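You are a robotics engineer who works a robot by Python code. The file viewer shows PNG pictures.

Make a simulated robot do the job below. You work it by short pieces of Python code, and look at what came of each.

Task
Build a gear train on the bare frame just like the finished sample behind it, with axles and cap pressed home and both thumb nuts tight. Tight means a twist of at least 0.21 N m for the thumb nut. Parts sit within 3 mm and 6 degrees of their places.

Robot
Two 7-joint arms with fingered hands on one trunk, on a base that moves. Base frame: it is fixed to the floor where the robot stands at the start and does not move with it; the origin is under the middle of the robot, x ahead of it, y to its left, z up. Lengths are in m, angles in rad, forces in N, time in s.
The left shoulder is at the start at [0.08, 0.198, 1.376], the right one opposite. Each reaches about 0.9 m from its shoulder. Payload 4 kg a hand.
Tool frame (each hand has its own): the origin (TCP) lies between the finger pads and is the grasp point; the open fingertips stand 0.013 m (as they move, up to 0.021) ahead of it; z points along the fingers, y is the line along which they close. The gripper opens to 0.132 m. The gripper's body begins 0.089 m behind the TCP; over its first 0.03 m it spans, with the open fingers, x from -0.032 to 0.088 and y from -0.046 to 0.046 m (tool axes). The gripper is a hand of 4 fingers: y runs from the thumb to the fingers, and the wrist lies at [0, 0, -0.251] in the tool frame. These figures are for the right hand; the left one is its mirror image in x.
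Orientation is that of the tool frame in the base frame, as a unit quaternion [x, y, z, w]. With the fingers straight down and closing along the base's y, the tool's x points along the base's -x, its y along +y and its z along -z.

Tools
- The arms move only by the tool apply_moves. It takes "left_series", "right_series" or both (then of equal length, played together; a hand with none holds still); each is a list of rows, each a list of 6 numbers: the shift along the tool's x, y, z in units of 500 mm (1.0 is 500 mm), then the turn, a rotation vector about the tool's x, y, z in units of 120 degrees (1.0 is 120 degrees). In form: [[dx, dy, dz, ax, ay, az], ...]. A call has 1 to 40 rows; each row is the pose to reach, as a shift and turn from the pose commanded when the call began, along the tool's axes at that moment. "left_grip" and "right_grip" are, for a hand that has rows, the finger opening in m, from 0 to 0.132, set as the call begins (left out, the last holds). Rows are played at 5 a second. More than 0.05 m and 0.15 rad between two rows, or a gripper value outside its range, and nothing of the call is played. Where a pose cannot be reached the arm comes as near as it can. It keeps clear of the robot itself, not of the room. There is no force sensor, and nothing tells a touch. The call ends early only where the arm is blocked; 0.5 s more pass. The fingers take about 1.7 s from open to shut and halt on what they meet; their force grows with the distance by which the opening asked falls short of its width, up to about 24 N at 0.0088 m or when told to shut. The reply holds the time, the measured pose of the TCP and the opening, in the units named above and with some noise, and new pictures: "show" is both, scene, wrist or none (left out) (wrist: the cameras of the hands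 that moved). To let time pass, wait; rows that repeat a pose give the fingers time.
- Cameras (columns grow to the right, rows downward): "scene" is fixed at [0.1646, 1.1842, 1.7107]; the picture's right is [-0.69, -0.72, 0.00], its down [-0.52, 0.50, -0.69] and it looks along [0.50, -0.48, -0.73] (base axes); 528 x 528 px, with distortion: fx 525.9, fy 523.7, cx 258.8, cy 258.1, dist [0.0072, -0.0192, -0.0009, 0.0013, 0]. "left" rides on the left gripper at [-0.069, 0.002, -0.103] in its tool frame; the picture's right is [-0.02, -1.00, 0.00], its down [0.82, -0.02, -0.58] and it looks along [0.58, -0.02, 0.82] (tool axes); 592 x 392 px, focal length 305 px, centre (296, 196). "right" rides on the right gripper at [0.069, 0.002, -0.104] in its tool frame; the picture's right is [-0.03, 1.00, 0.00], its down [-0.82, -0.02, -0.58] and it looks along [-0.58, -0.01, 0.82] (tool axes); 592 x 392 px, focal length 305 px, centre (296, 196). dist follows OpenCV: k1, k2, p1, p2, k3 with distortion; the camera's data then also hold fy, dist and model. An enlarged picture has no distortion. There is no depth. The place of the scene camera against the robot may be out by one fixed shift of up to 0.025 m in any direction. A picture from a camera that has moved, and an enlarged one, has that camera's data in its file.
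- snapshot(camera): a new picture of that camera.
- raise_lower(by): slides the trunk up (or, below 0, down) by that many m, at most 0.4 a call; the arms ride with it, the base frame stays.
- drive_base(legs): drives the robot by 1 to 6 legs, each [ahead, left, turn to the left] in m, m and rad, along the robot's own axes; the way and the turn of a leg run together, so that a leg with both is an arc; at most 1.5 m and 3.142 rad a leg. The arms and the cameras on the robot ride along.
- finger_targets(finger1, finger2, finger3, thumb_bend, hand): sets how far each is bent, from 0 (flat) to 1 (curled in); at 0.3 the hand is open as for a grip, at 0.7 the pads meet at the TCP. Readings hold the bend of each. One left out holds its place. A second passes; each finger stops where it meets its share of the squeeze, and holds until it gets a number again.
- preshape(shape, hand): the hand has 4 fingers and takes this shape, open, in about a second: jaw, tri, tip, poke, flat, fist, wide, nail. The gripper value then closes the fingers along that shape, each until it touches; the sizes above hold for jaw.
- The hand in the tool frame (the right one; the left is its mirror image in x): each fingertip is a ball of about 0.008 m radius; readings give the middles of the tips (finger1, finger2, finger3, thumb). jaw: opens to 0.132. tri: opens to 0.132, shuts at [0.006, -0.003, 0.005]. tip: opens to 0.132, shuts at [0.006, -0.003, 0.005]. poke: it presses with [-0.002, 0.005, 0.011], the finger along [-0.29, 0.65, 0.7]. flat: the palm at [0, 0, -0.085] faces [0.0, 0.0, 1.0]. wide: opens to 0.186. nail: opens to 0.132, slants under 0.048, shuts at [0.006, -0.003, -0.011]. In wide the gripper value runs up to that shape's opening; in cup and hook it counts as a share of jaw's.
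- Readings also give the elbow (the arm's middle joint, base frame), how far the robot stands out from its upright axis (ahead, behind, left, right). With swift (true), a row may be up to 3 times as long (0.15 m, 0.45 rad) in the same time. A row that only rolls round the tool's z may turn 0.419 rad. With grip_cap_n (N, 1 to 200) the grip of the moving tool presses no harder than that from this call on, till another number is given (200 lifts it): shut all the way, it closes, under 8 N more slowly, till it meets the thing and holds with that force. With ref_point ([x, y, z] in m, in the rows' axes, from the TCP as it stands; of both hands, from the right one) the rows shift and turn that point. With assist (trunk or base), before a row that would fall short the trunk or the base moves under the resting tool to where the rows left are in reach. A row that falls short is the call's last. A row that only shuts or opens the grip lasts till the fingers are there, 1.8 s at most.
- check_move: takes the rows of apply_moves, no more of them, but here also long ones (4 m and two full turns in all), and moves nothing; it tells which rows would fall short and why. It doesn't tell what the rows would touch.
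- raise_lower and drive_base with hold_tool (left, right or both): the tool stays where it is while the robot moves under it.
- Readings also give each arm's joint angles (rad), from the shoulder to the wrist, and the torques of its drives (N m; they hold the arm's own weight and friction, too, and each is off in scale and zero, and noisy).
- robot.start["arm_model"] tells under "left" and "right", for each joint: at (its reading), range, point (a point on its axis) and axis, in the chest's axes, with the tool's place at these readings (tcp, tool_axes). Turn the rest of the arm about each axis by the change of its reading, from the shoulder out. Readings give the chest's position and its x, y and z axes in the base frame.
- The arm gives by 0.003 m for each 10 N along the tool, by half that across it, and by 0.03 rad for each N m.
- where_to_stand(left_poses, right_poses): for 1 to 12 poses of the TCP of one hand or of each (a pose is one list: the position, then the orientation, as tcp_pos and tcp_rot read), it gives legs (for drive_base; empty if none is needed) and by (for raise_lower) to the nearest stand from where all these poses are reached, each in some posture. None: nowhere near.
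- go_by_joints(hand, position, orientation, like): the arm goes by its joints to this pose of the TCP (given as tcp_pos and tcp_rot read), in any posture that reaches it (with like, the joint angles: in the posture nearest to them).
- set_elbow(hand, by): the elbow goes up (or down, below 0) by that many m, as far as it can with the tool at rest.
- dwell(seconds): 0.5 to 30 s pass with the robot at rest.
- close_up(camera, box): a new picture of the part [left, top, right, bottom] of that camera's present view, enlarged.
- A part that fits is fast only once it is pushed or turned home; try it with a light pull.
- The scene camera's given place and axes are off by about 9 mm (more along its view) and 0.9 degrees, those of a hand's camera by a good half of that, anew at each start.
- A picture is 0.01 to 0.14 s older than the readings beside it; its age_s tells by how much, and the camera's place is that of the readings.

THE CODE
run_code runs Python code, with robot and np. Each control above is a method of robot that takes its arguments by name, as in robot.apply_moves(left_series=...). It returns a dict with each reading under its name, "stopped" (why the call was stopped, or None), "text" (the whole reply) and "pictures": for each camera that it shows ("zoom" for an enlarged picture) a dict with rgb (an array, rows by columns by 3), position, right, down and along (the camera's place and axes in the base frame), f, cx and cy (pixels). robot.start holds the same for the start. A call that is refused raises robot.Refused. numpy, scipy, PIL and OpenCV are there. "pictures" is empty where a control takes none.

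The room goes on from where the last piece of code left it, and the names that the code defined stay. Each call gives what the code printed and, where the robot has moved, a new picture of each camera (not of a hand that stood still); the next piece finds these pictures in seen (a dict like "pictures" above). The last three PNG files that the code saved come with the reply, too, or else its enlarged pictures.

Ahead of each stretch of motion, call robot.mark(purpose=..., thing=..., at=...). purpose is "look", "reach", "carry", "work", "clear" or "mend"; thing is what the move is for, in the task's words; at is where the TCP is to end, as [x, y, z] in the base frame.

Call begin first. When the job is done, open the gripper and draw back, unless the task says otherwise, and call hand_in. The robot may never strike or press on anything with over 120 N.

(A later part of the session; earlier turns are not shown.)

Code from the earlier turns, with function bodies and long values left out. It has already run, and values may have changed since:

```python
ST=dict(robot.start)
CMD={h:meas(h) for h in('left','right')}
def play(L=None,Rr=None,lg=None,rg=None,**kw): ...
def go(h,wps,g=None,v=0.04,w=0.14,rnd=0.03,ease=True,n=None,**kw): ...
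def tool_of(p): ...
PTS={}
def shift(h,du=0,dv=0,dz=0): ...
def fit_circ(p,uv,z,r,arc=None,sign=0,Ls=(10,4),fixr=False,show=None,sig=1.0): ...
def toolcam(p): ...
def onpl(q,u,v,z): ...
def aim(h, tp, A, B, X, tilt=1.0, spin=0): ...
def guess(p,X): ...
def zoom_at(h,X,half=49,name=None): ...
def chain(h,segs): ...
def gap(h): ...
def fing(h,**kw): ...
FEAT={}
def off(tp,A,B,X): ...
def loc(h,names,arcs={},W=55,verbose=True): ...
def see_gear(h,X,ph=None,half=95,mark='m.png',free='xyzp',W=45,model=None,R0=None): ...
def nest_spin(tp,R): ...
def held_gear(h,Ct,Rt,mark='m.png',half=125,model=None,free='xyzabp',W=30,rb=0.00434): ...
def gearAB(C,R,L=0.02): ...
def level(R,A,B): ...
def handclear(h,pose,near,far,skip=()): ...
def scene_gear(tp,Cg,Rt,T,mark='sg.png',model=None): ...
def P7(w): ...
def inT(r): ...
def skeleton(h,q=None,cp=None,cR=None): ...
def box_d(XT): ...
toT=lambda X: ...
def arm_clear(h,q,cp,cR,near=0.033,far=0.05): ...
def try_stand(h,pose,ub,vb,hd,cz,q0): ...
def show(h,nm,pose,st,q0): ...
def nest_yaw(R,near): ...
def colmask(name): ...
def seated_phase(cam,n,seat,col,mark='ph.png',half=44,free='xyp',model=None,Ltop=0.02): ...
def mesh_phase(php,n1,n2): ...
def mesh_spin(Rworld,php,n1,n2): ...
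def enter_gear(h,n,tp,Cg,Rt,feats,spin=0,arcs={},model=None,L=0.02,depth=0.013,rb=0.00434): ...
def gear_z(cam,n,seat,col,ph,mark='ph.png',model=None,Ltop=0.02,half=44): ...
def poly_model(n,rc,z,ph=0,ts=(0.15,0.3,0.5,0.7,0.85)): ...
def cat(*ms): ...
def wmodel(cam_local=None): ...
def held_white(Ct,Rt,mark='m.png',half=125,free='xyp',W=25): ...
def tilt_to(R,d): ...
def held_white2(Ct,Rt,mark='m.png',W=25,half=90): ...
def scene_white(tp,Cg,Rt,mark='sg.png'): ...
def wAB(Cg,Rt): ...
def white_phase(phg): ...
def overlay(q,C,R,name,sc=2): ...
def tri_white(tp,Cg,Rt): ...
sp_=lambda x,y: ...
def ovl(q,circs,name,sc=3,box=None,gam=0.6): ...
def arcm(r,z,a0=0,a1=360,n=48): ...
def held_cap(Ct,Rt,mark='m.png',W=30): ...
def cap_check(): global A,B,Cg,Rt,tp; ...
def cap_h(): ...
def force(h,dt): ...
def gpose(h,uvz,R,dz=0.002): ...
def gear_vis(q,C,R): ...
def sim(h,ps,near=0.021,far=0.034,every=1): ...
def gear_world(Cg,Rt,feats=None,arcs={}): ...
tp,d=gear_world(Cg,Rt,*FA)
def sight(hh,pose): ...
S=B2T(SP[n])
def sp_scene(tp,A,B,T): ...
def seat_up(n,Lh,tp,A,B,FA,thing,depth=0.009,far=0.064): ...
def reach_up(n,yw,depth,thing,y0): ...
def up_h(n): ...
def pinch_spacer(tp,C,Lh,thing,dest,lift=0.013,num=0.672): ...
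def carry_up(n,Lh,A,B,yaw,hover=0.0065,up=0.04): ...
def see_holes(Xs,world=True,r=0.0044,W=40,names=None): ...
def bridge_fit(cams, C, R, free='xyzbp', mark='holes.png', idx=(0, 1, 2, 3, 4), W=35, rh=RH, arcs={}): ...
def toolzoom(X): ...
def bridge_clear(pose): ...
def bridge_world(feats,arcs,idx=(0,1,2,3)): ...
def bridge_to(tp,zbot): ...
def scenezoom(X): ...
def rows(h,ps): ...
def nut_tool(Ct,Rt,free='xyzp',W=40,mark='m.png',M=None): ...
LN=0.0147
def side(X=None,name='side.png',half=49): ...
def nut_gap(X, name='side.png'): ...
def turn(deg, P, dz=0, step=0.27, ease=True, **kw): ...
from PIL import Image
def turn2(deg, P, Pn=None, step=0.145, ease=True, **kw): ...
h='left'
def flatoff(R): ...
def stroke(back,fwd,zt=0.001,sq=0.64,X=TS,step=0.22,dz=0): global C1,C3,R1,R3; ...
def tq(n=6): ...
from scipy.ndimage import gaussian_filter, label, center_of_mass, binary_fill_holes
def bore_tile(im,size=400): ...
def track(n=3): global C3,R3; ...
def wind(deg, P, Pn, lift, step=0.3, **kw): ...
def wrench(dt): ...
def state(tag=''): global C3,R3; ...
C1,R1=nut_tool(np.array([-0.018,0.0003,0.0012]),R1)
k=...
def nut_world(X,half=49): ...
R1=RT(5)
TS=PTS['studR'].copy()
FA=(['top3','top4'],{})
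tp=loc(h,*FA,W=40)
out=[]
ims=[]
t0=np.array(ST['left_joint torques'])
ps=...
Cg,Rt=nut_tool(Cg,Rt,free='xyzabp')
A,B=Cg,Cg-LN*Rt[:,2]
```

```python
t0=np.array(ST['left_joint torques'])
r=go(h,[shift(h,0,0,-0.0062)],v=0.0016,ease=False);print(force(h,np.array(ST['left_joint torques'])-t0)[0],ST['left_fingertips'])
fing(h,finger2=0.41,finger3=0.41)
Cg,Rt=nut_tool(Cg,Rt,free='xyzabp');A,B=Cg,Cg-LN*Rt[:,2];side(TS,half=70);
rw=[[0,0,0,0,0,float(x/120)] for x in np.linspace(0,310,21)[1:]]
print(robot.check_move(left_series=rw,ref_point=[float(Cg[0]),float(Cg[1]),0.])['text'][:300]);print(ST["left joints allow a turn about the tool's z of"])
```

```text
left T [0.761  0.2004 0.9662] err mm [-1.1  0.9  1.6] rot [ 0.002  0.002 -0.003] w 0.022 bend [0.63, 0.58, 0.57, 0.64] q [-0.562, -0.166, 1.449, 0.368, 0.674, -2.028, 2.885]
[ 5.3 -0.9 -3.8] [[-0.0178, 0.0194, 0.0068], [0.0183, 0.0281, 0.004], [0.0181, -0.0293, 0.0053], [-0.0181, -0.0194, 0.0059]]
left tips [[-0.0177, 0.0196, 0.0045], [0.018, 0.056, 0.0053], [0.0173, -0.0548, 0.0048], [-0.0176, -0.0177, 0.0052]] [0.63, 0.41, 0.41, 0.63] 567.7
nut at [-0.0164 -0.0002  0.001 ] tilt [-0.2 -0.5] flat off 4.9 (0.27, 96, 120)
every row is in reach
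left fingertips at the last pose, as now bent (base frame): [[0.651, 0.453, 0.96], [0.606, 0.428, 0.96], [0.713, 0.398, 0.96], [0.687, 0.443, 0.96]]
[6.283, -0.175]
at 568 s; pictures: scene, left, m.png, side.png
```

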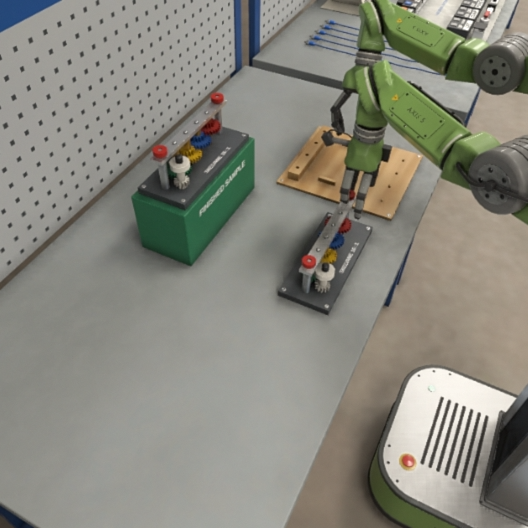

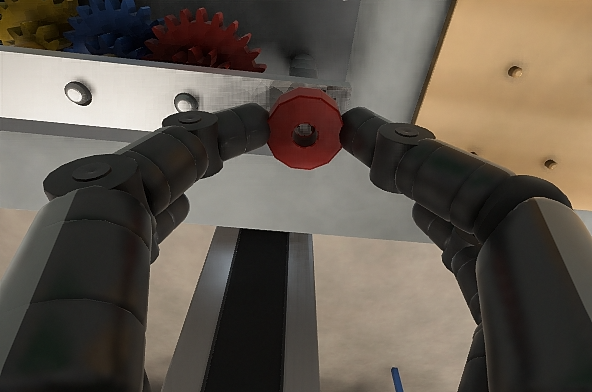

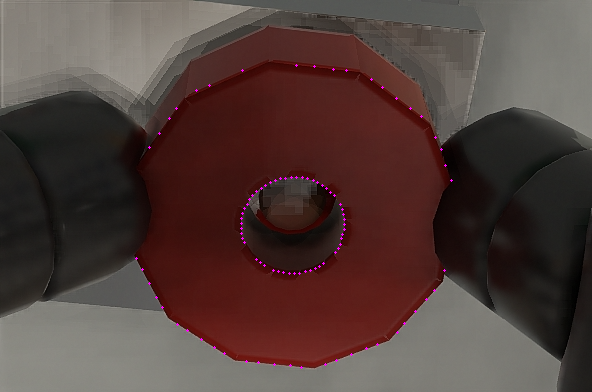

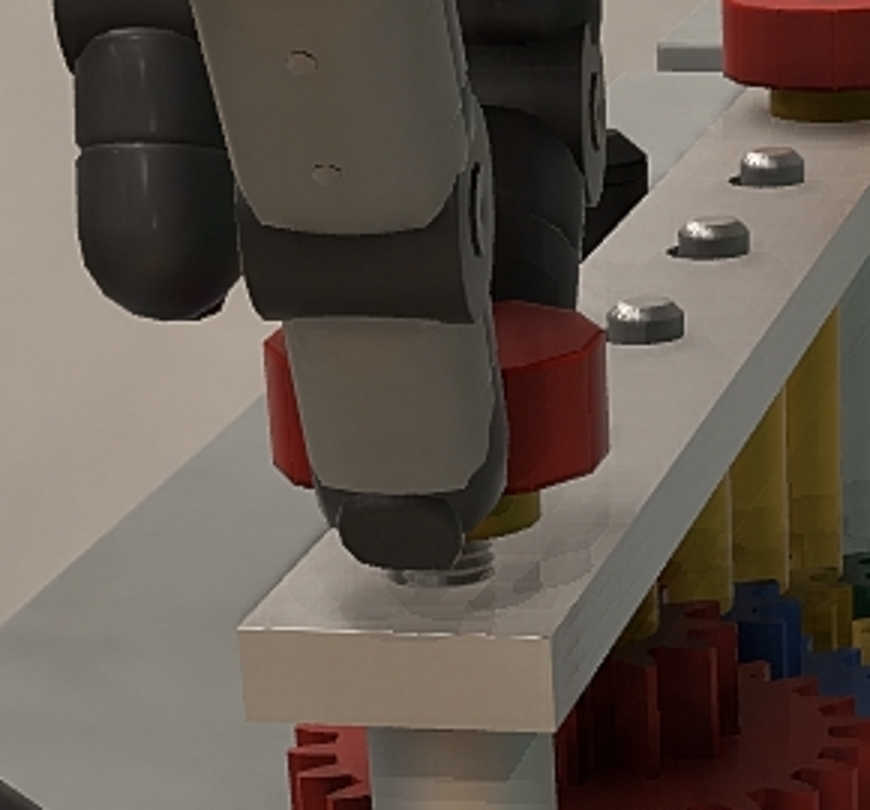

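```python
rw=[[0,0,0,0,0,float(x/120)] for x in np.linspace(0,330,21)[1:]]
t=robot.check_move(left_series=rw,ref_point=[-0.0172,0.,0.])['text'];print(t[:200]);FW=330 if 'every row' in t else 310
def side2(name='side.png'):
    # close view of the right stud; the gap under the boss in mm from the nut's lower edge against the bridge's end
    zr=side(TS-[0,0,0.004],name,half=60);return zr
robot.mark(purpose='work',thing='thumb nut',at=[float(x) for x in CMD[h][0]])
turn2(FW,[-0.0172,-0.0003,0],[-0.0172,-0.0003,-0.0003],step=0.2,swift=True)
C3,R3=nut_tool(Cg,Rt);side2();print(ST["left joints allow a turn about the tool's z of"])
```

```text
every row is in reach
left fingertips at the last pose, as now bent (base frame): [[0.655, 0.459, 0.96], [0.604, 0.451, 0.96], [0.694, 0.386, 0.96], [0.685, 0.437, 0.96]]
left T [0.7654 0.1912 0.9641] err mm [ 0.4  0.2 -0.2] rot [ 0.003 -0.001 -0.003] w 0.0232 bend [0.63, 0.41, 0.41, 0.64] q [-0.572, 0.044, 0.784, 1.07, 0.927, -2.428, -2.609]
tq [-0.77, 11.8, 11.94, 5.71, -0.06, -0.15, -0.06] tips [-0.0177, 0.0196, 0.0045] [-0.0181, -0.0194, 0.0054] t 574.1
nut at [-0.0163 -0.0007  0.0015] tilt [-0.2 -0.5] flat off 0.6 (0.26, 96, 120)
[0.524, -5.934]
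at 574 s; pictures: scene, left, m.png, side.png
```

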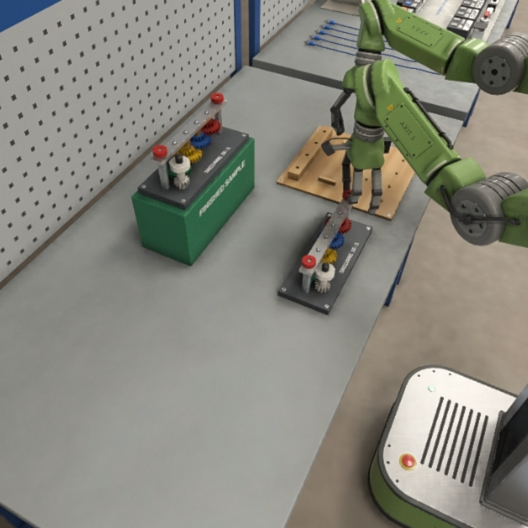

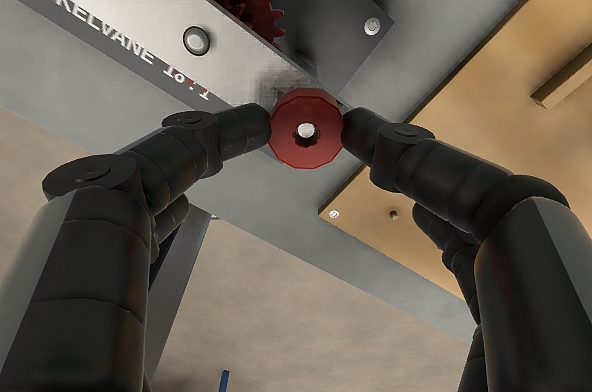

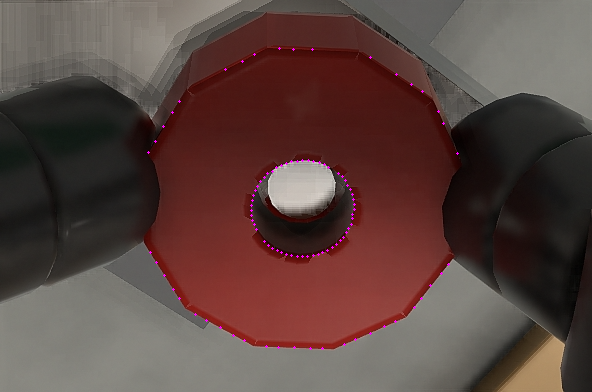

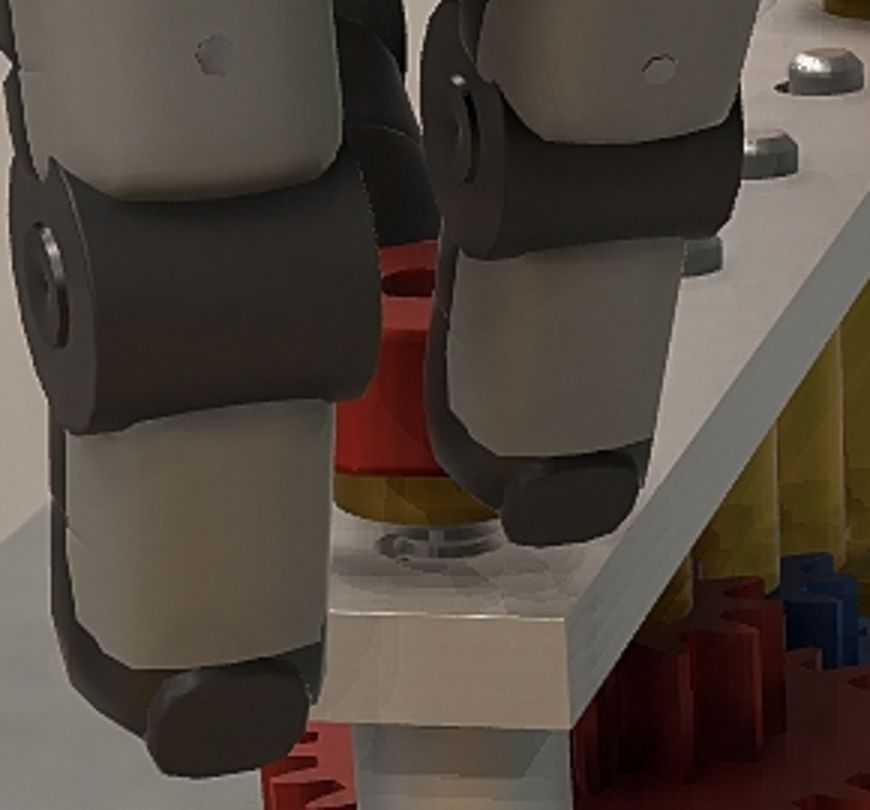

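```python
def stroke(back,fwd,sq=0.64,step=0.22,zt=0.0012,zmin=0.9605):
    global C1,R1,C3,R3
    fing(h,finger1=0.585,thumb_bend=0.585)
    C1,R1=nut_tool(C3,R3)
    a=flatoff(R1)-back
    dz=float(np.clip(C1[2]-zt,0,max(0,CMD[h][0][2]-zmin)))
    turn2(a,[C1[0],C1[1],0],[-0.0183,0,-dz],step=0.33,swift=True)
    assert not ST['stopped']
    C1,R1=nut_tool(np.array([-0.018,0,C1[2]-dz]),R1)
    assert abs(C1[0]+0.018)<0.002 and abs(C1[1])<0.0018 and abs(flatoff(R1))<5
    fing(h,finger1=sq,thumb_bend=sq)
    dz=float(np.clip(fwd/360*0.00125+C1[2]-zt,0,max(0,CMD[h][0][2]-zmin)))
    turn2(fwd,[C1[0],C1[1],0],[C1[0],C1[1],-dz],step=step,swift=True)
    C3,R3=nut_tool(C1,R1);side2();print('z cmd',CMD[h][0][2],ST["left joints allow a turn about the tool's z of"])
stroke(330,345)
```

```text
left tips [[-0.0184, 0.0281, 0.0049], [0.018, 0.056, 0.0053], [0.0173, -0.0548, 0.0048], [-0.0185, -0.0281, 0.0063]] [0.58, 0.41, 0.41, 0.58] 575.2
nut at [-0.0166 -0.0015  0.0018] tilt [-0.2 -0.5] flat off 1.0 (0.27, 106, 120)
left T [0.7623 0.199  0.9645] err mm [1.1 0.9 0.8] rot [0.    0.    0.005] w 0.0413 bend [0.58, 0.41, 0.41, 0.58] q [-0.562, -0.155, 1.595, 0.12, 0.606, -1.892, 2.808]
tq [-0.66, 11.17, 13.08, 6.34, -0.16, 0.14, -0.08] tips [-0.0184, 0.0281, 0.0049] [-0.018, -0.027, 0.0047] t 579.5
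nut at [-0.0169  0.0006  0.0016] tilt [-0.2 -0.5] flat off 0.5 (0.26, 99, 120)
left tips [[-0.0187, 0.0187, 0.0059], [0.018, 0.056, 0.0053], [0.0173, -0.0548, 0.0048], [-0.0181, -0.0192, 0.0056]] [0.63, 0.41, 0.41, 0.64] 580.5
left T [0.7624 0.1954 0.9629] err mm [0.1 1.7 0.8] rot [0.006 0.    0.001] w 0.0232 bend [0.63, 0.41, 0.41, 0.65] q [-0.572, -0.031, 0.949, 0.929, 0.862, -2.342, -2.946]
tq [-1.37, 11.14, 11.77, 5.28, 0.27, 0.4, -0.07] tips [-0.0187, 0.0187, 0.0059] [-0.0168, -0.0192, 0.0058] t 586.8
nut at [-0.017  -0.0005  0.0015] tilt [-0.2 -0.5] flat off -13.8 (0.29, 98, 120)
z cmd 0.9620756127002129 [0.175, -6.109]
at 587 s; pictures: scene, left, m.png, side.png
```

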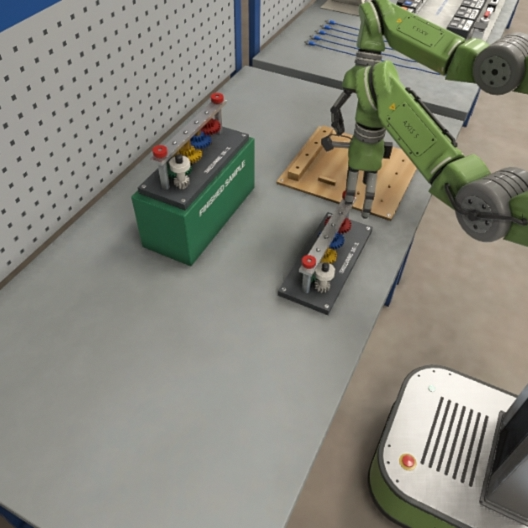

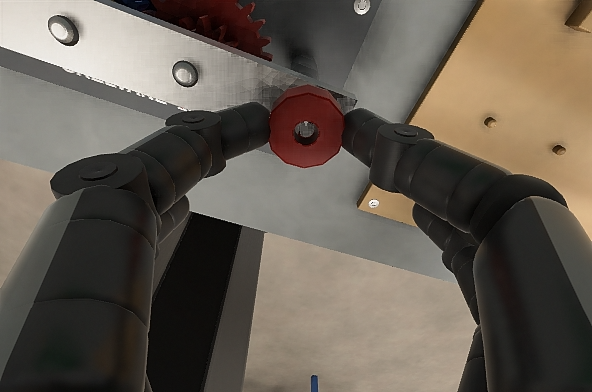

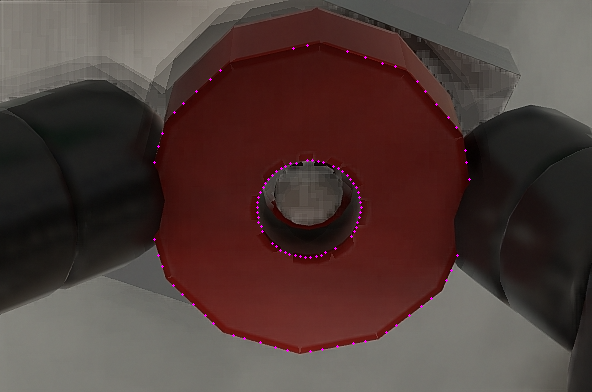

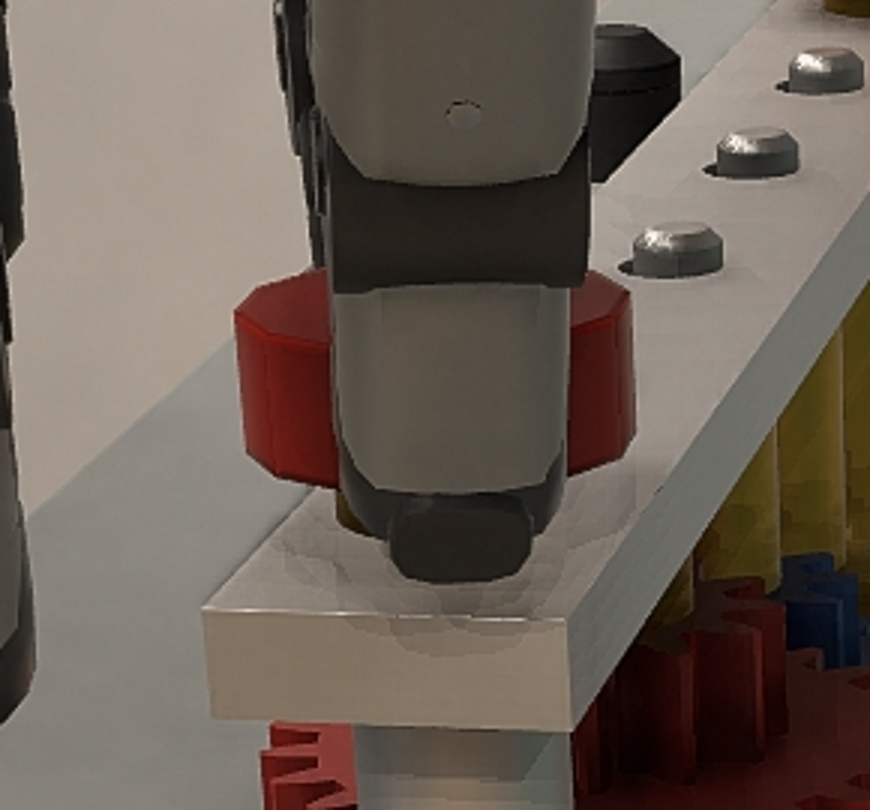

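```python
stroke(330,343)
```

```text
left tips [[-0.0182, 0.0272, 0.0052], [0.018, 0.056, 0.0053], [0.0173, -0.0548, 0.0048], [-0.0182, -0.028, 0.0043]] [0.58, 0.41, 0.41, 0.57] 587.9
nut at [-0.0178  0.0001  0.0007] tilt [-0.2 -0.5] flat off -13.9 (0.3, 101, 120)
left T [0.7609 0.2014 0.9635] err mm [0.2 2.6 1.4] rot [ 0.003  0.007 -0.   ] w 0.041 bend [0.58, 0.41, 0.41, 0.58] q [-0.56, -0.14, 1.641, 0.023, 0.585, -1.85, 2.761]
tq [-0.22, 11.4, 12.87, 6.24, -0.15, 0.22, -0.15] tips [-0.0182, 0.0272, 0.0052] [-0.0182, -0.028, 0.0043] t 592.5
nut at [-0.0179 -0.001   0.001 ] tilt [-0.2 -0.5] flat off -0.1 (0.26, 103, 120)
left tips [[-0.0177, 0.0195, 0.0065], [0.018, 0.056, 0.0053], [0.0173, -0.0548, 0.0048], [-0.019, -0.0193, 0.0062]] [0.62, 0.41, 0.41, 0.65] 593.7
left T [0.7641 0.195  0.9601] err mm [ 2.6  1.6 -1. ] rot [ 0.002  0.001 -0.006] w 0.0217 bend [0.63, 0.41, 0.41, 0.64] q [-0.571, -0.059, 1.021, 0.86, 0.836, -2.297, -2.969]
tq [-2.02, 11.45, 12.22, 5.74, 0.38, 0.12, -0.09] tips [-0.0179, 0.0192, 0.006] [-0.018, -0.018, 0.0049] t 599.9
nut at [-0.0168  0.0002  0.001 ] tilt [-0.2 -0.5] flat off 12.7 (0.3, 99, 120)
z cmd 0.96109846172655 [0.175, -6.109]
at 600 s; pictures: scene, m.png, side.png
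```

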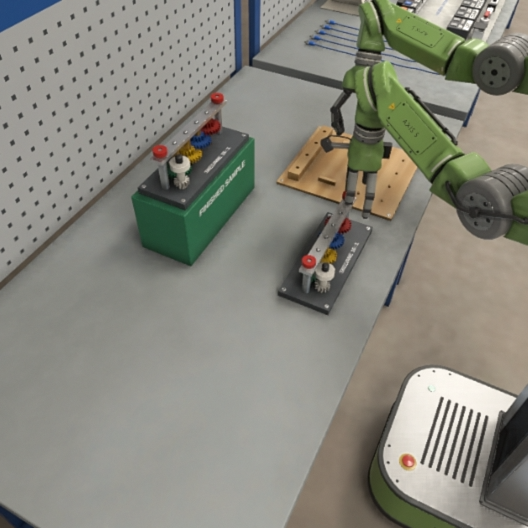

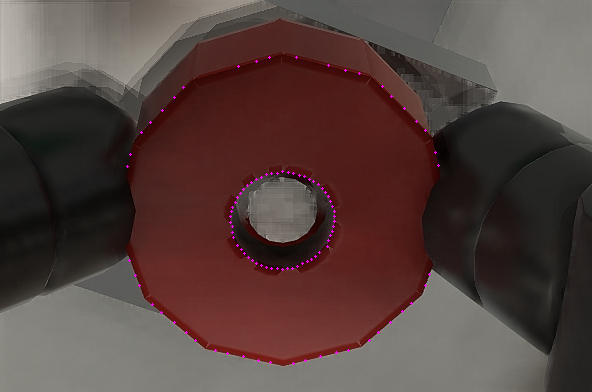

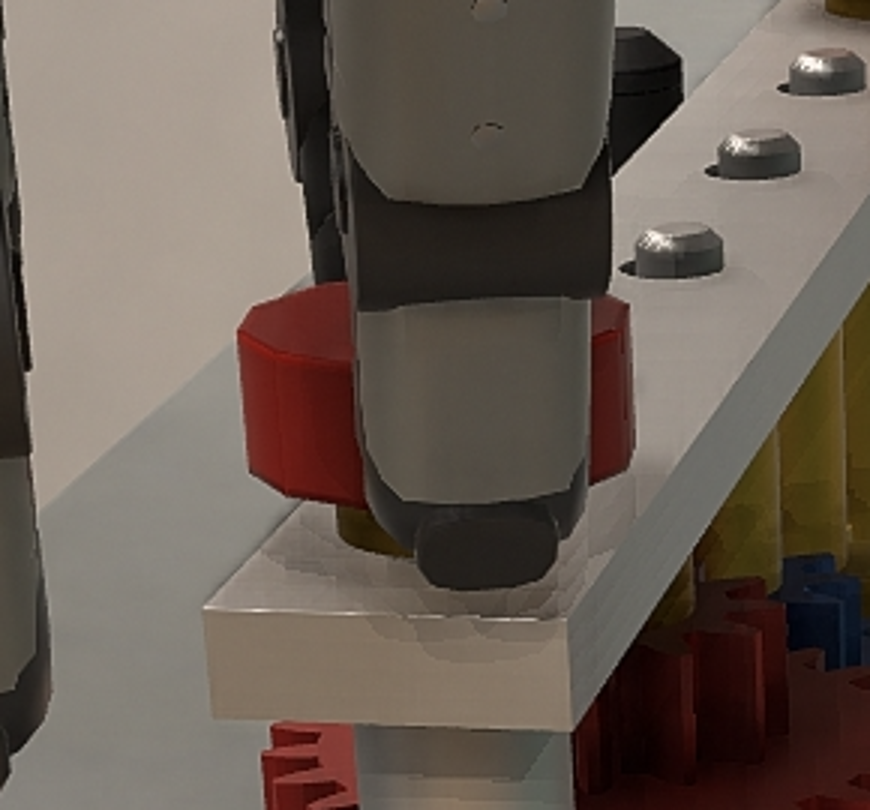

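```python
rw=[[0,0,0,0,0,float(x/120)] for x in np.linspace(0,-347.5,21)[1:]]
t=robot.check_move(left_series=rw,ref_point=[-0.0172,0.,0.])['text'];print(t[:200])
if 'every row' in t: stroke(360 if flatoff(R3)>0 else 330,345)
else: stroke(330,316)
```

```text
every row is in reach
left fingertips at the last pose, as now bent (base frame): [[0.661, 0.462, 0.955], [0.612, 0.479, 0.956], [0.662, 0.38, 0.956], [0.678, 0.429, 0.956]]
left tips [[-0.0175, 0.0279, 0.0047], [0.018, 0.056, 0.0053], [0.0173, -0.0548, 0.0048], [-0.0173, -0.0281, 0.0055]] [0.58, 0.41, 0.41, 0.58] 600.8
nut at [-0.0182  0.0002  0.0009] tilt [-0.2 -0.5] flat off 12.6 (0.31, 101, 120)
left T [0.7611 0.1978 0.9612] err mm [0.6 0.3 0.1] rot [0.001 0.004 0.005] w 0.0408 bend [0.58, 0.41, 0.41, 0.58] q [-0.564, -0.136, 1.637, 0.021, 0.583, -1.845, 2.845]
tq [-0.84, 11.35, 12.9, 6.36, -0.08, 0.04, -0.09] tips [-0.0175, 0.0279, 0.0047] [-0.0173, -0.0281, 0.0055] t 605.2
nut at [-0.0183 -0.0002  0.0012] tilt [-0.2 -0.5] flat off 0.5 (0.24, 101, 120)
left tips [[-0.0184, 0.0186, 0.006], [0.018, 0.056, 0.0053], [0.0173, -0.0548, 0.0048], [-0.0191, -0.0178, 0.0051]] [0.63, 0.41, 0.41, 0.64] 606.3
left T [0.7615 0.1942 0.9601] err mm [-0.1  1.3 -0.4] rot [-0.001  0.002 -0.004] w 0.0228 bend [0.64, 0.41, 0.41, 0.64] q [-0.571, -0.059, 1.021, 0.855, 0.836, -2.293, -2.923]
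tq [0.07, 12.24, 12.41, 6.35, -0.27, -0.12, -0.06] tips [-0.0183, 0.0191, 0.0054] [-0.0196, -0.0188, 0.0042] t 612.5
nut at [-0.0183 -0.0007  0.0012] tilt [-0.2 -0.5] flat off -0.7 (0.25, 101, 120)
z cmd 0.9605 [0.349, -6.109]
at 612 s; pictures: scene, m.png, side.png
```

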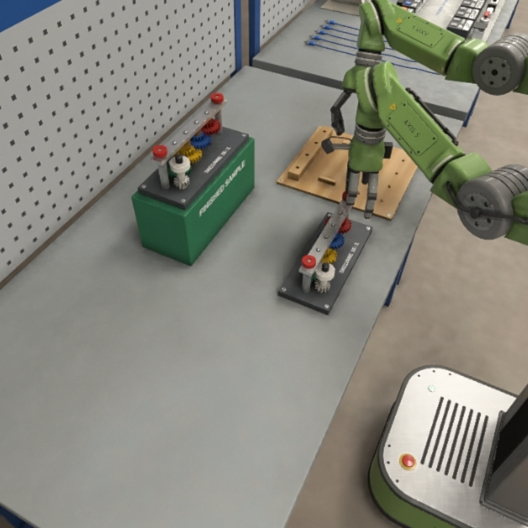

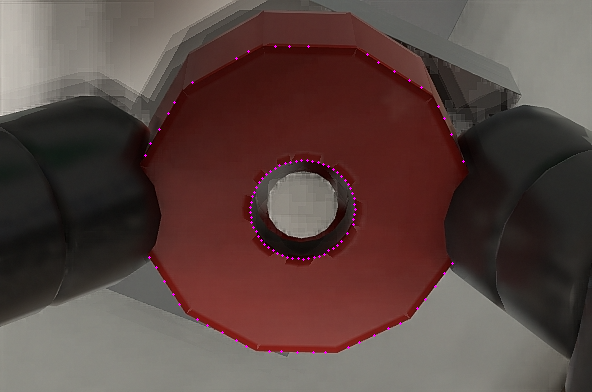

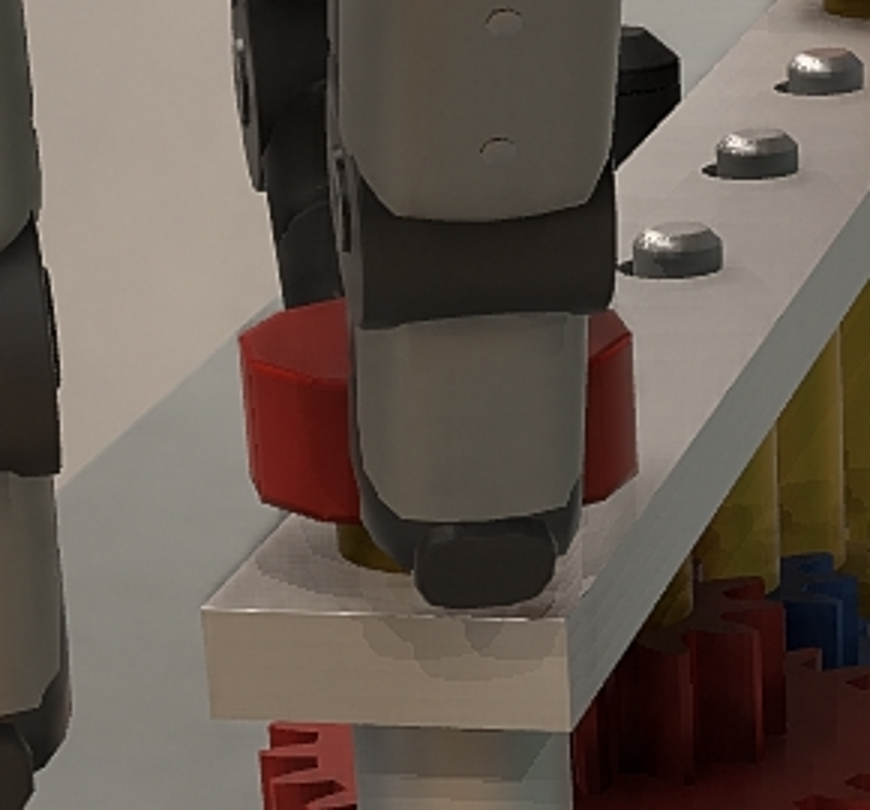

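```python
fing(h,finger1=0.585,thumb_bend=0.585,finger2=0.68,finger3=0.68)
C1,R1=nut_tool(C3,R3)
assert gap(h)>0.05
turn2(flatoff(R1)-210,[C1[0],C1[1],C1[2]],[-0.0180,0.0003,0.0015],step=0.3,swift=True)
C1,R1=nut_tool(np.array([-0.018,0,0.0015]),R1)
assert abs(C1[0]+0.018)<0.0015 and abs(C1[1])<0.002 and not ST['stopped']
T0=np.array(ST['left_joint torques'])
play(L=[CMD[h]]*9,lg=0.0,grip_cap_n=200);state();print(ST['left_fingertips'])
C3,R3=nut_tool(C1,R1);side2();
```

```text
left tips [[-0.0179, 0.0281, 0.0047], [0.0188, 0.0209, 0.0059], [0.0178, -0.0195, 0.0059], [-0.0191, -0.028, 0.0047]] [0.58, 0.62, 0.62, 0.58] 613.7
nut at [-0.0186 -0.0005  0.002 ] tilt [-0.2 -0.5] flat off -0.1 (0.24, 111, 120)
left T [0.7896 0.2148 0.9591] err mm [-0.2  0.9 -0.9] rot [-0.002  0.006  0.002] w 0.041 bend [0.58, 0.68, 0.68, 0.58] q [-0.501, -0.061, 1.426, 0.23, 0.637, -1.951, 0.476]
tq [-0.6, 11.91, 13.02, 5.93, -0.08, 0.05, -0.07] tips [-0.0179, 0.0281, 0.0047] [-0.0191, -0.028, 0.0047] t 617.0
nut at [-0.0161 -0.0004  0.0008] tilt [-0.2 -0.5] flat off 0.2 (0.25, 114, 120)
Traceback (most recent call last):
  File "code328", line 6, in <module>
    assert abs(C1[0]+0.018)<0.0015 and abs(C1[1])<0.002 and not ST['stopped']
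           ^^^^^^^^^^^^^^^^^^^^^^^^^^^^^^^^^^^^^^^^^^^^^^^^^^^^^^^^^^^^^^^^^^
AssertionError
at 617 s; pictures: scene, left, m.png
```

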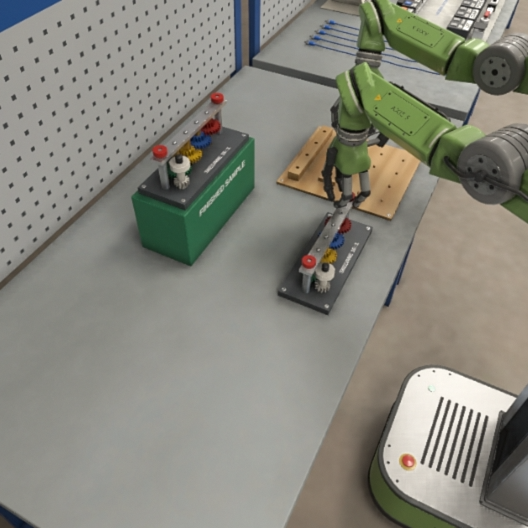

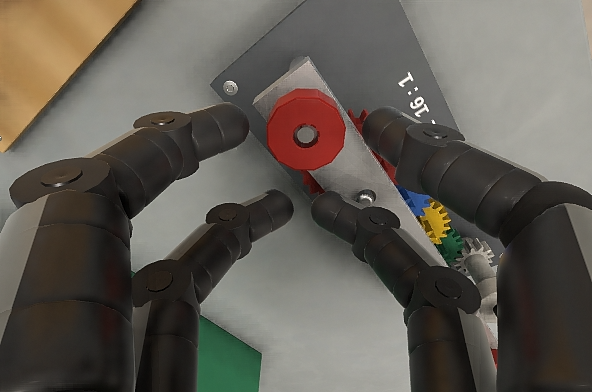

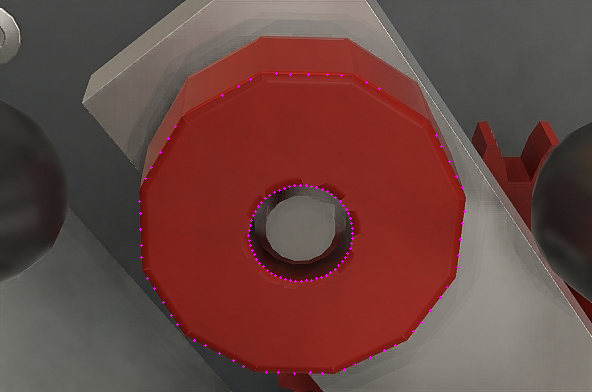

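```python
p,R=CMD[h];tg=(p+R@(C1-np.array([-0.0171,0.0002,0.0015])),R)
T0=np.array(ST['left_joint torques'])
play(L=[tg]*9,lg=0.0,grip_cap_n=200);state();print(ST['left_fingertips'])
C3,R3=nut_tool(np.array([-0.0171,0.0002,0.0015]),R1);side2();
```

```text
left T [0.7884 0.2155 0.9596] err mm [-1.4  0.4 -1.1] rot [ 0.001  0.008 -0.005] w 0.0134 bend [0.64, 0.71, 0.71, 0.64] q [-0.501, -0.065, 1.428, 0.232, 0.639, -1.953, 0.471]
 618.8 [0.83, 13.81, 14.22, 6.75, -1.09, -0.15, -0.07] [ 3.6  1.4 -1.6] [[-0.0174, 0.0182, 0.0037], [-0.0194, -0.0169, 0.0039]] [0.64, 0.71, 0.71, 0.64]
[[-0.0174, 0.0182, 0.0037], [0.0184, 0.0049, 0.0046], [0.0177, -0.0046, 0.0045], [-0.0194, -0.0169, 0.0039]]
nut at [-0.0153  0.0005  0.0004] tilt [-0.2 -0.5] flat off -0.4 (0.25, 100, 120)
at 619 s; pictures: scene, left, m.png, side.png
```

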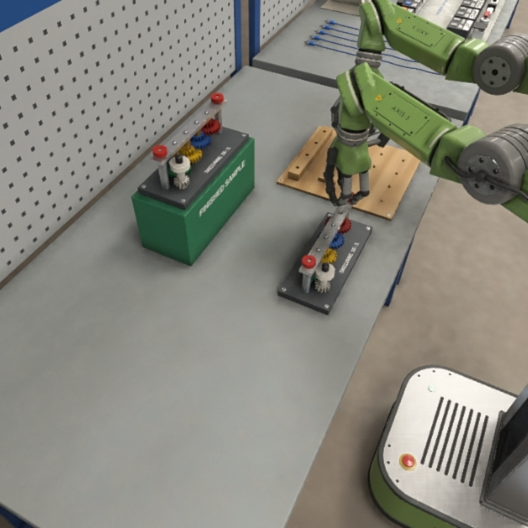

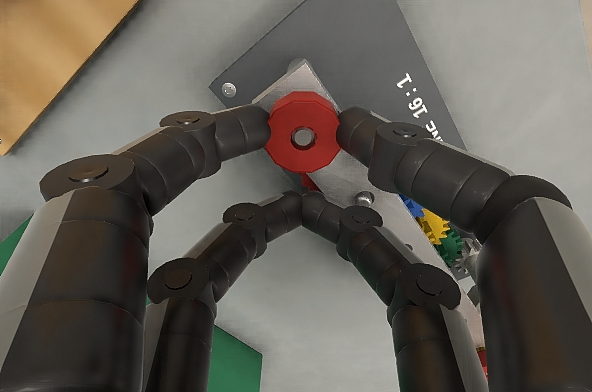

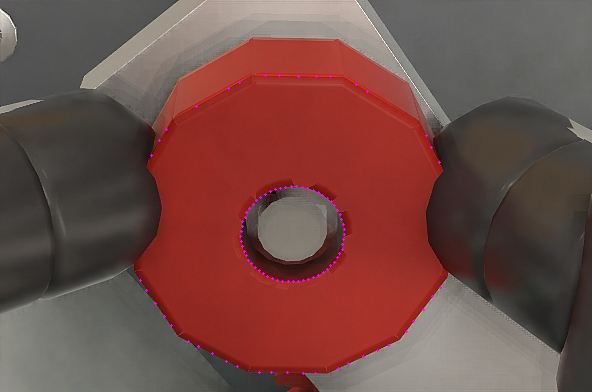

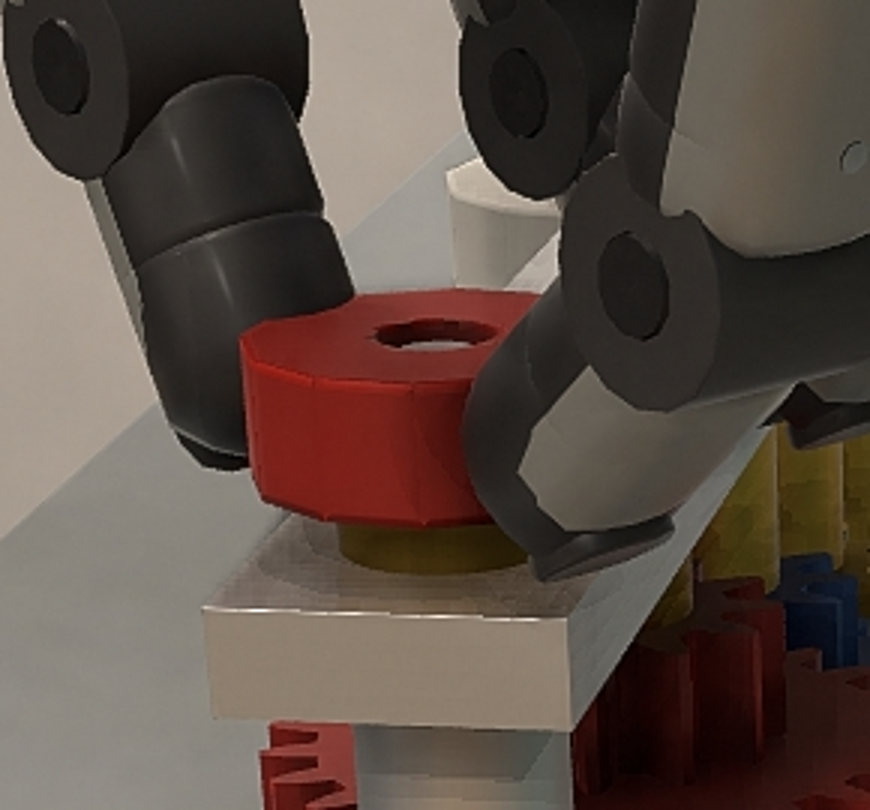

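```python
PA=np.array([-0.018,0.0005,0]);PB=np.array([-0.0185,0.0005,0]);BT=[];track()
turn2(60,PA,PB+[0,0,0.0004],step=0.145);PA=PB;state();track()
```

```text
nut at [-0.0152  0.0005  0.0005] tilt [-0.2 -0.5] flat off -0.4 (0.25, 101, 120)
left T [0.7966 0.2004 0.9589] err mm [-1.1  1.7 -2.2] rot [0.003 0.008 0.003] w 0.0134 bend [0.64, 0.71, 0.71, 0.64] q [-0.522, 0.016, 1.272, 0.349, 0.667, -2.016, -0.513]
tq [0.97, 15.21, 14.91, 7.31, -0.69, 0.46, -0.07] tips [-0.0174, 0.0182, 0.0037] [-0.0194, -0.0169, 0.0039] t 621.1
 621.1 [0.97, 15.21, 14.91, 7.31, -0.69, 0.46, -0.07] [ 6.4 -0.9 -0.9] [[-0.0174, 0.0182, 0.0037], [-0.0194, -0.0169, 0.0039]] [0.64, 0.71, 0.71, 0.64]
nut at [-0.0154  0.0006 -0.0001] tilt [-0.2 -0.5] flat off -2.2 (0.25, 93, 120)
at 621 s; pictures: scene, left, m.png, b.png
```

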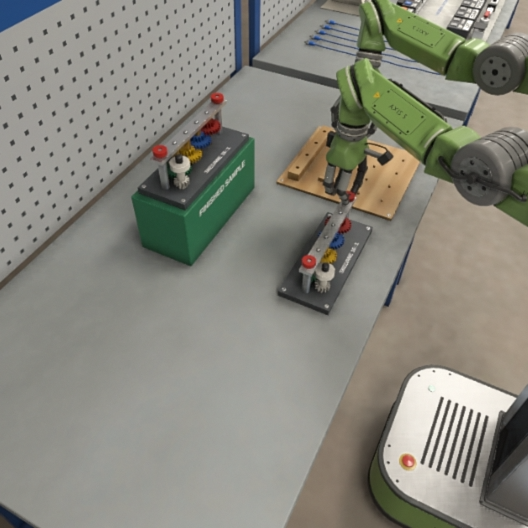

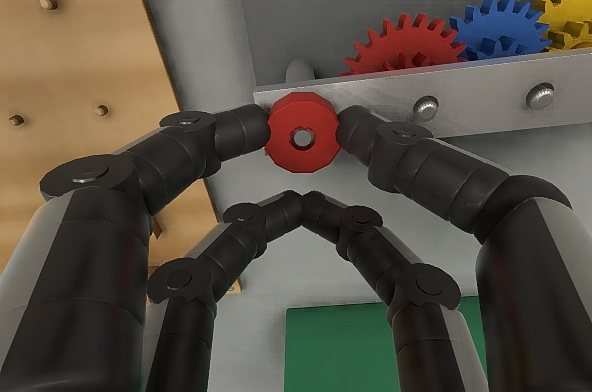

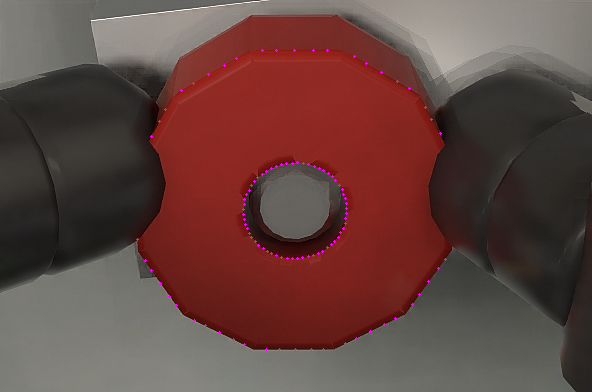

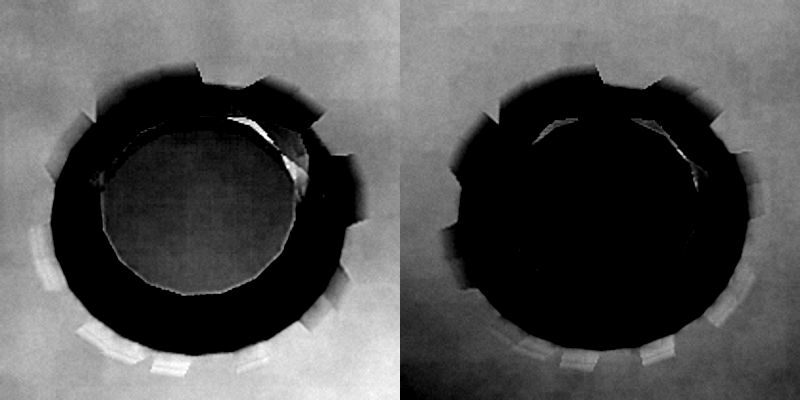

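```python
tot=60
def twist(): return -(ST['left_joint torques'][6]+0.08)
while tot<205:
    d=min(40 if twist()<0.06 else 22 if twist()<0.18 else 12,210-tot)
    turn2(d,PA,step=0.13,ease=False);tot+=d;state(tot);track()
    if twist()>0.18 or abs(C3[0]+0.017)>0.003 or ST['stopped']:break
```

```text
left T [0.7914 0.1902 0.9603] err mm [-0.8  3.  -0.8] rot [0.008 0.006 0.002] w 0.0134 bend [0.64, 0.71, 0.71, 0.64] q [-0.55, 0.021, 1.206, 0.447, 0.691, -2.066, -1.157]
tq [-1.93, 15.92, 15.06, 7.52, 0.26, 0.79, -0.07] tips [-0.0174, 0.0182, 0.0037] [-0.0194, -0.0169, 0.0039] t 622.6
100 622.6 [-1.93, 15.92, 15.06, 7.52, 0.26, 0.79, -0.07] [ 5.6  0.7 -2.2] [[-0.0174, 0.0182, 0.0037], [-0.0194, -0.0169, 0.0039]] [0.64, 0.71, 0.71, 0.64]
nut at [-0.0149  0.0004  0.0002] tilt [-0.2 -0.5] flat off -3.2 (0.25, 95, 120)
left T [0.7815 0.1861 0.9593] err mm [ 0.9  4.1 -1.8] rot [ 0.004 -0.001  0.009] w 0.0133 bend [0.64, 0.71, 0.71, 0.64] q [-0.569, -0.01, 1.162, 0.565, 0.723, -2.121, -1.799]
tq [-2.64, 15.51, 14.42, 6.93, 1.03, 0.95, -0.25] tips [-0.0178, 0.0173, 0.0042] [-0.0198, -0.0169, 0.0036] t 624.3
140 624.3 [-2.64, 15.51, 14.42, 6.93, 1.03, 0.95, -0.25] [ 6.5 -2.5 -0.4] [[-0.0178, 0.0173, 0.0042], [-0.0198, -0.0169, 0.0036]] [0.64, 0.71, 0.71, 0.64]
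nut at [-0.0142  0.0003  0.0006] tilt [-0.2 -0.5] flat off -8.6 (0.25, 104, 120)
left T [0.7739 0.1838 0.9614] err mm [0.3 0.9 0.3] rot [0.001 0.004 0.003] w 0.0133 bend [0.64, 0.71, 0.71, 0.64] q [-0.574, -0.03, 1.14, 0.63, 0.752, -2.162, -2.157]
tq [-1.37, 13.75, 13.59, 6.23, 0.37, 0.1, -0.23] tips [-0.0178, 0.0173, 0.0042] [-0.0192, -0.0167, 0.0034] t 625.4
162 625.4 [-1.37, 13.75, 13.59, 6.23, 0.37, 0.1, -0.23] [ 1.9 -1.9 -0.5] [[-0.0178, 0.0173, 0.0042], [-0.0192, -0.0167, 0.0034]] [0.64, 0.71, 0.71, 0.64]
nut at [-0.0167 -0.      0.0011] tilt [-0.2 -0.5] flat off 6.0 (0.24, 94, 120)
left T [0.7673 0.1863 0.9602] err mm [-0.2 -0.  -0.9] rot [-0.002  0.006  0.003] w 0.0133 bend [0.64, 0.71, 0.71, 0.63] q [-0.576, -0.054, 1.117, 0.703, 0.782, -2.204, -2.515]
tq [-0.98, 13.26, 13.64, 6.28, 0.23, -0.06, -0.35] tips [-0.0178, 0.0173, 0.0042] [-0.0192, -0.0167, 0.0034] t 626.5
184 626.5 [-0.98, 13.26, 13.64, 6.28, 0.23, -0.06, -0.35] [ 0.5 -1.2 -1.1] [[-0.0178, 0.0173, 0.0042], [-0.0192, -0.0167, 0.0034]] [0.64, 0.71, 0.71, 0.63]
nut at [-0.0174 -0.0001  0.0015] tilt [-0.2 -0.5] flat off 2.1 (0.25, 96, 120)
at 626 s; pictures: scene, left, m.png, b.png
```

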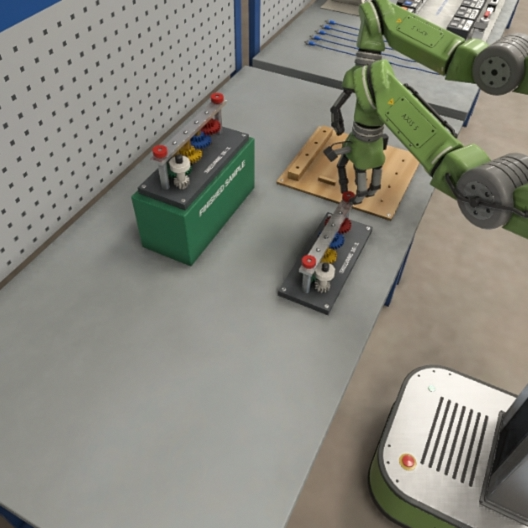

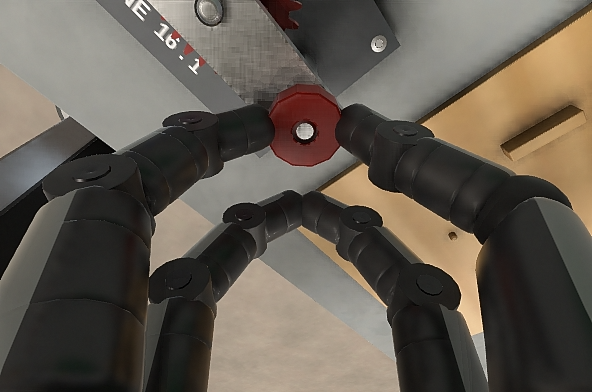

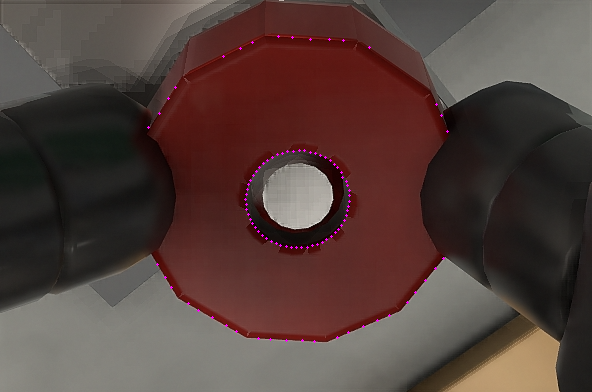

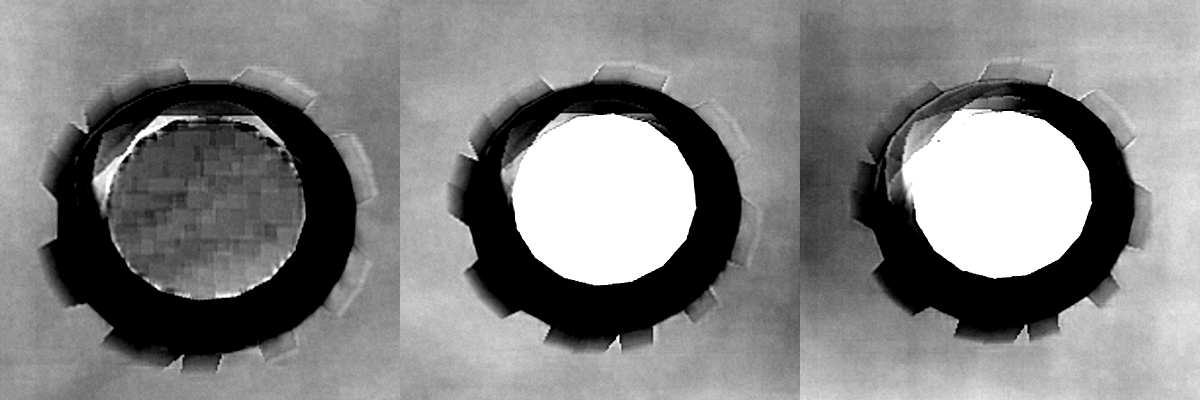

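```python
turn2(18,PA,step=0.11,ease=False);state();track();side2();print(twist())
```

```text
left T [0.764  0.1907 0.9596] err mm [ 0.4  0.  -1.5] rot [-0.001  0.002  0.004] w 0.0135 bend [0.64, 0.71, 0.71, 0.63] q [-0.572, -0.077, 1.096, 0.77, 0.799, -2.236, -2.808]
tq [-0.75, 12.51, 13.28, 6.63, -0.18, -0.3, -0.35] tips [-0.0178, 0.0173, 0.0042] [-0.0192, -0.0167, 0.0034] t 627.8
 627.8 [-0.75, 12.51, 13.28, 6.63, -0.18, -0.3, -0.35] [ 0.3  0.5 -1.6] [[-0.0178, 0.0173, 0.0042], [-0.0192, -0.0167, 0.0034]] [0.64, 0.71, 0.71, 0.63]
nut at [-0.0175 -0.      0.0015] tilt [-0.2 -0.5] flat off -1.1 (0.25, 94, 120)
0.26999999999999996
at 628 s; pictures: scene, left, m.png, b.png, side.png
```

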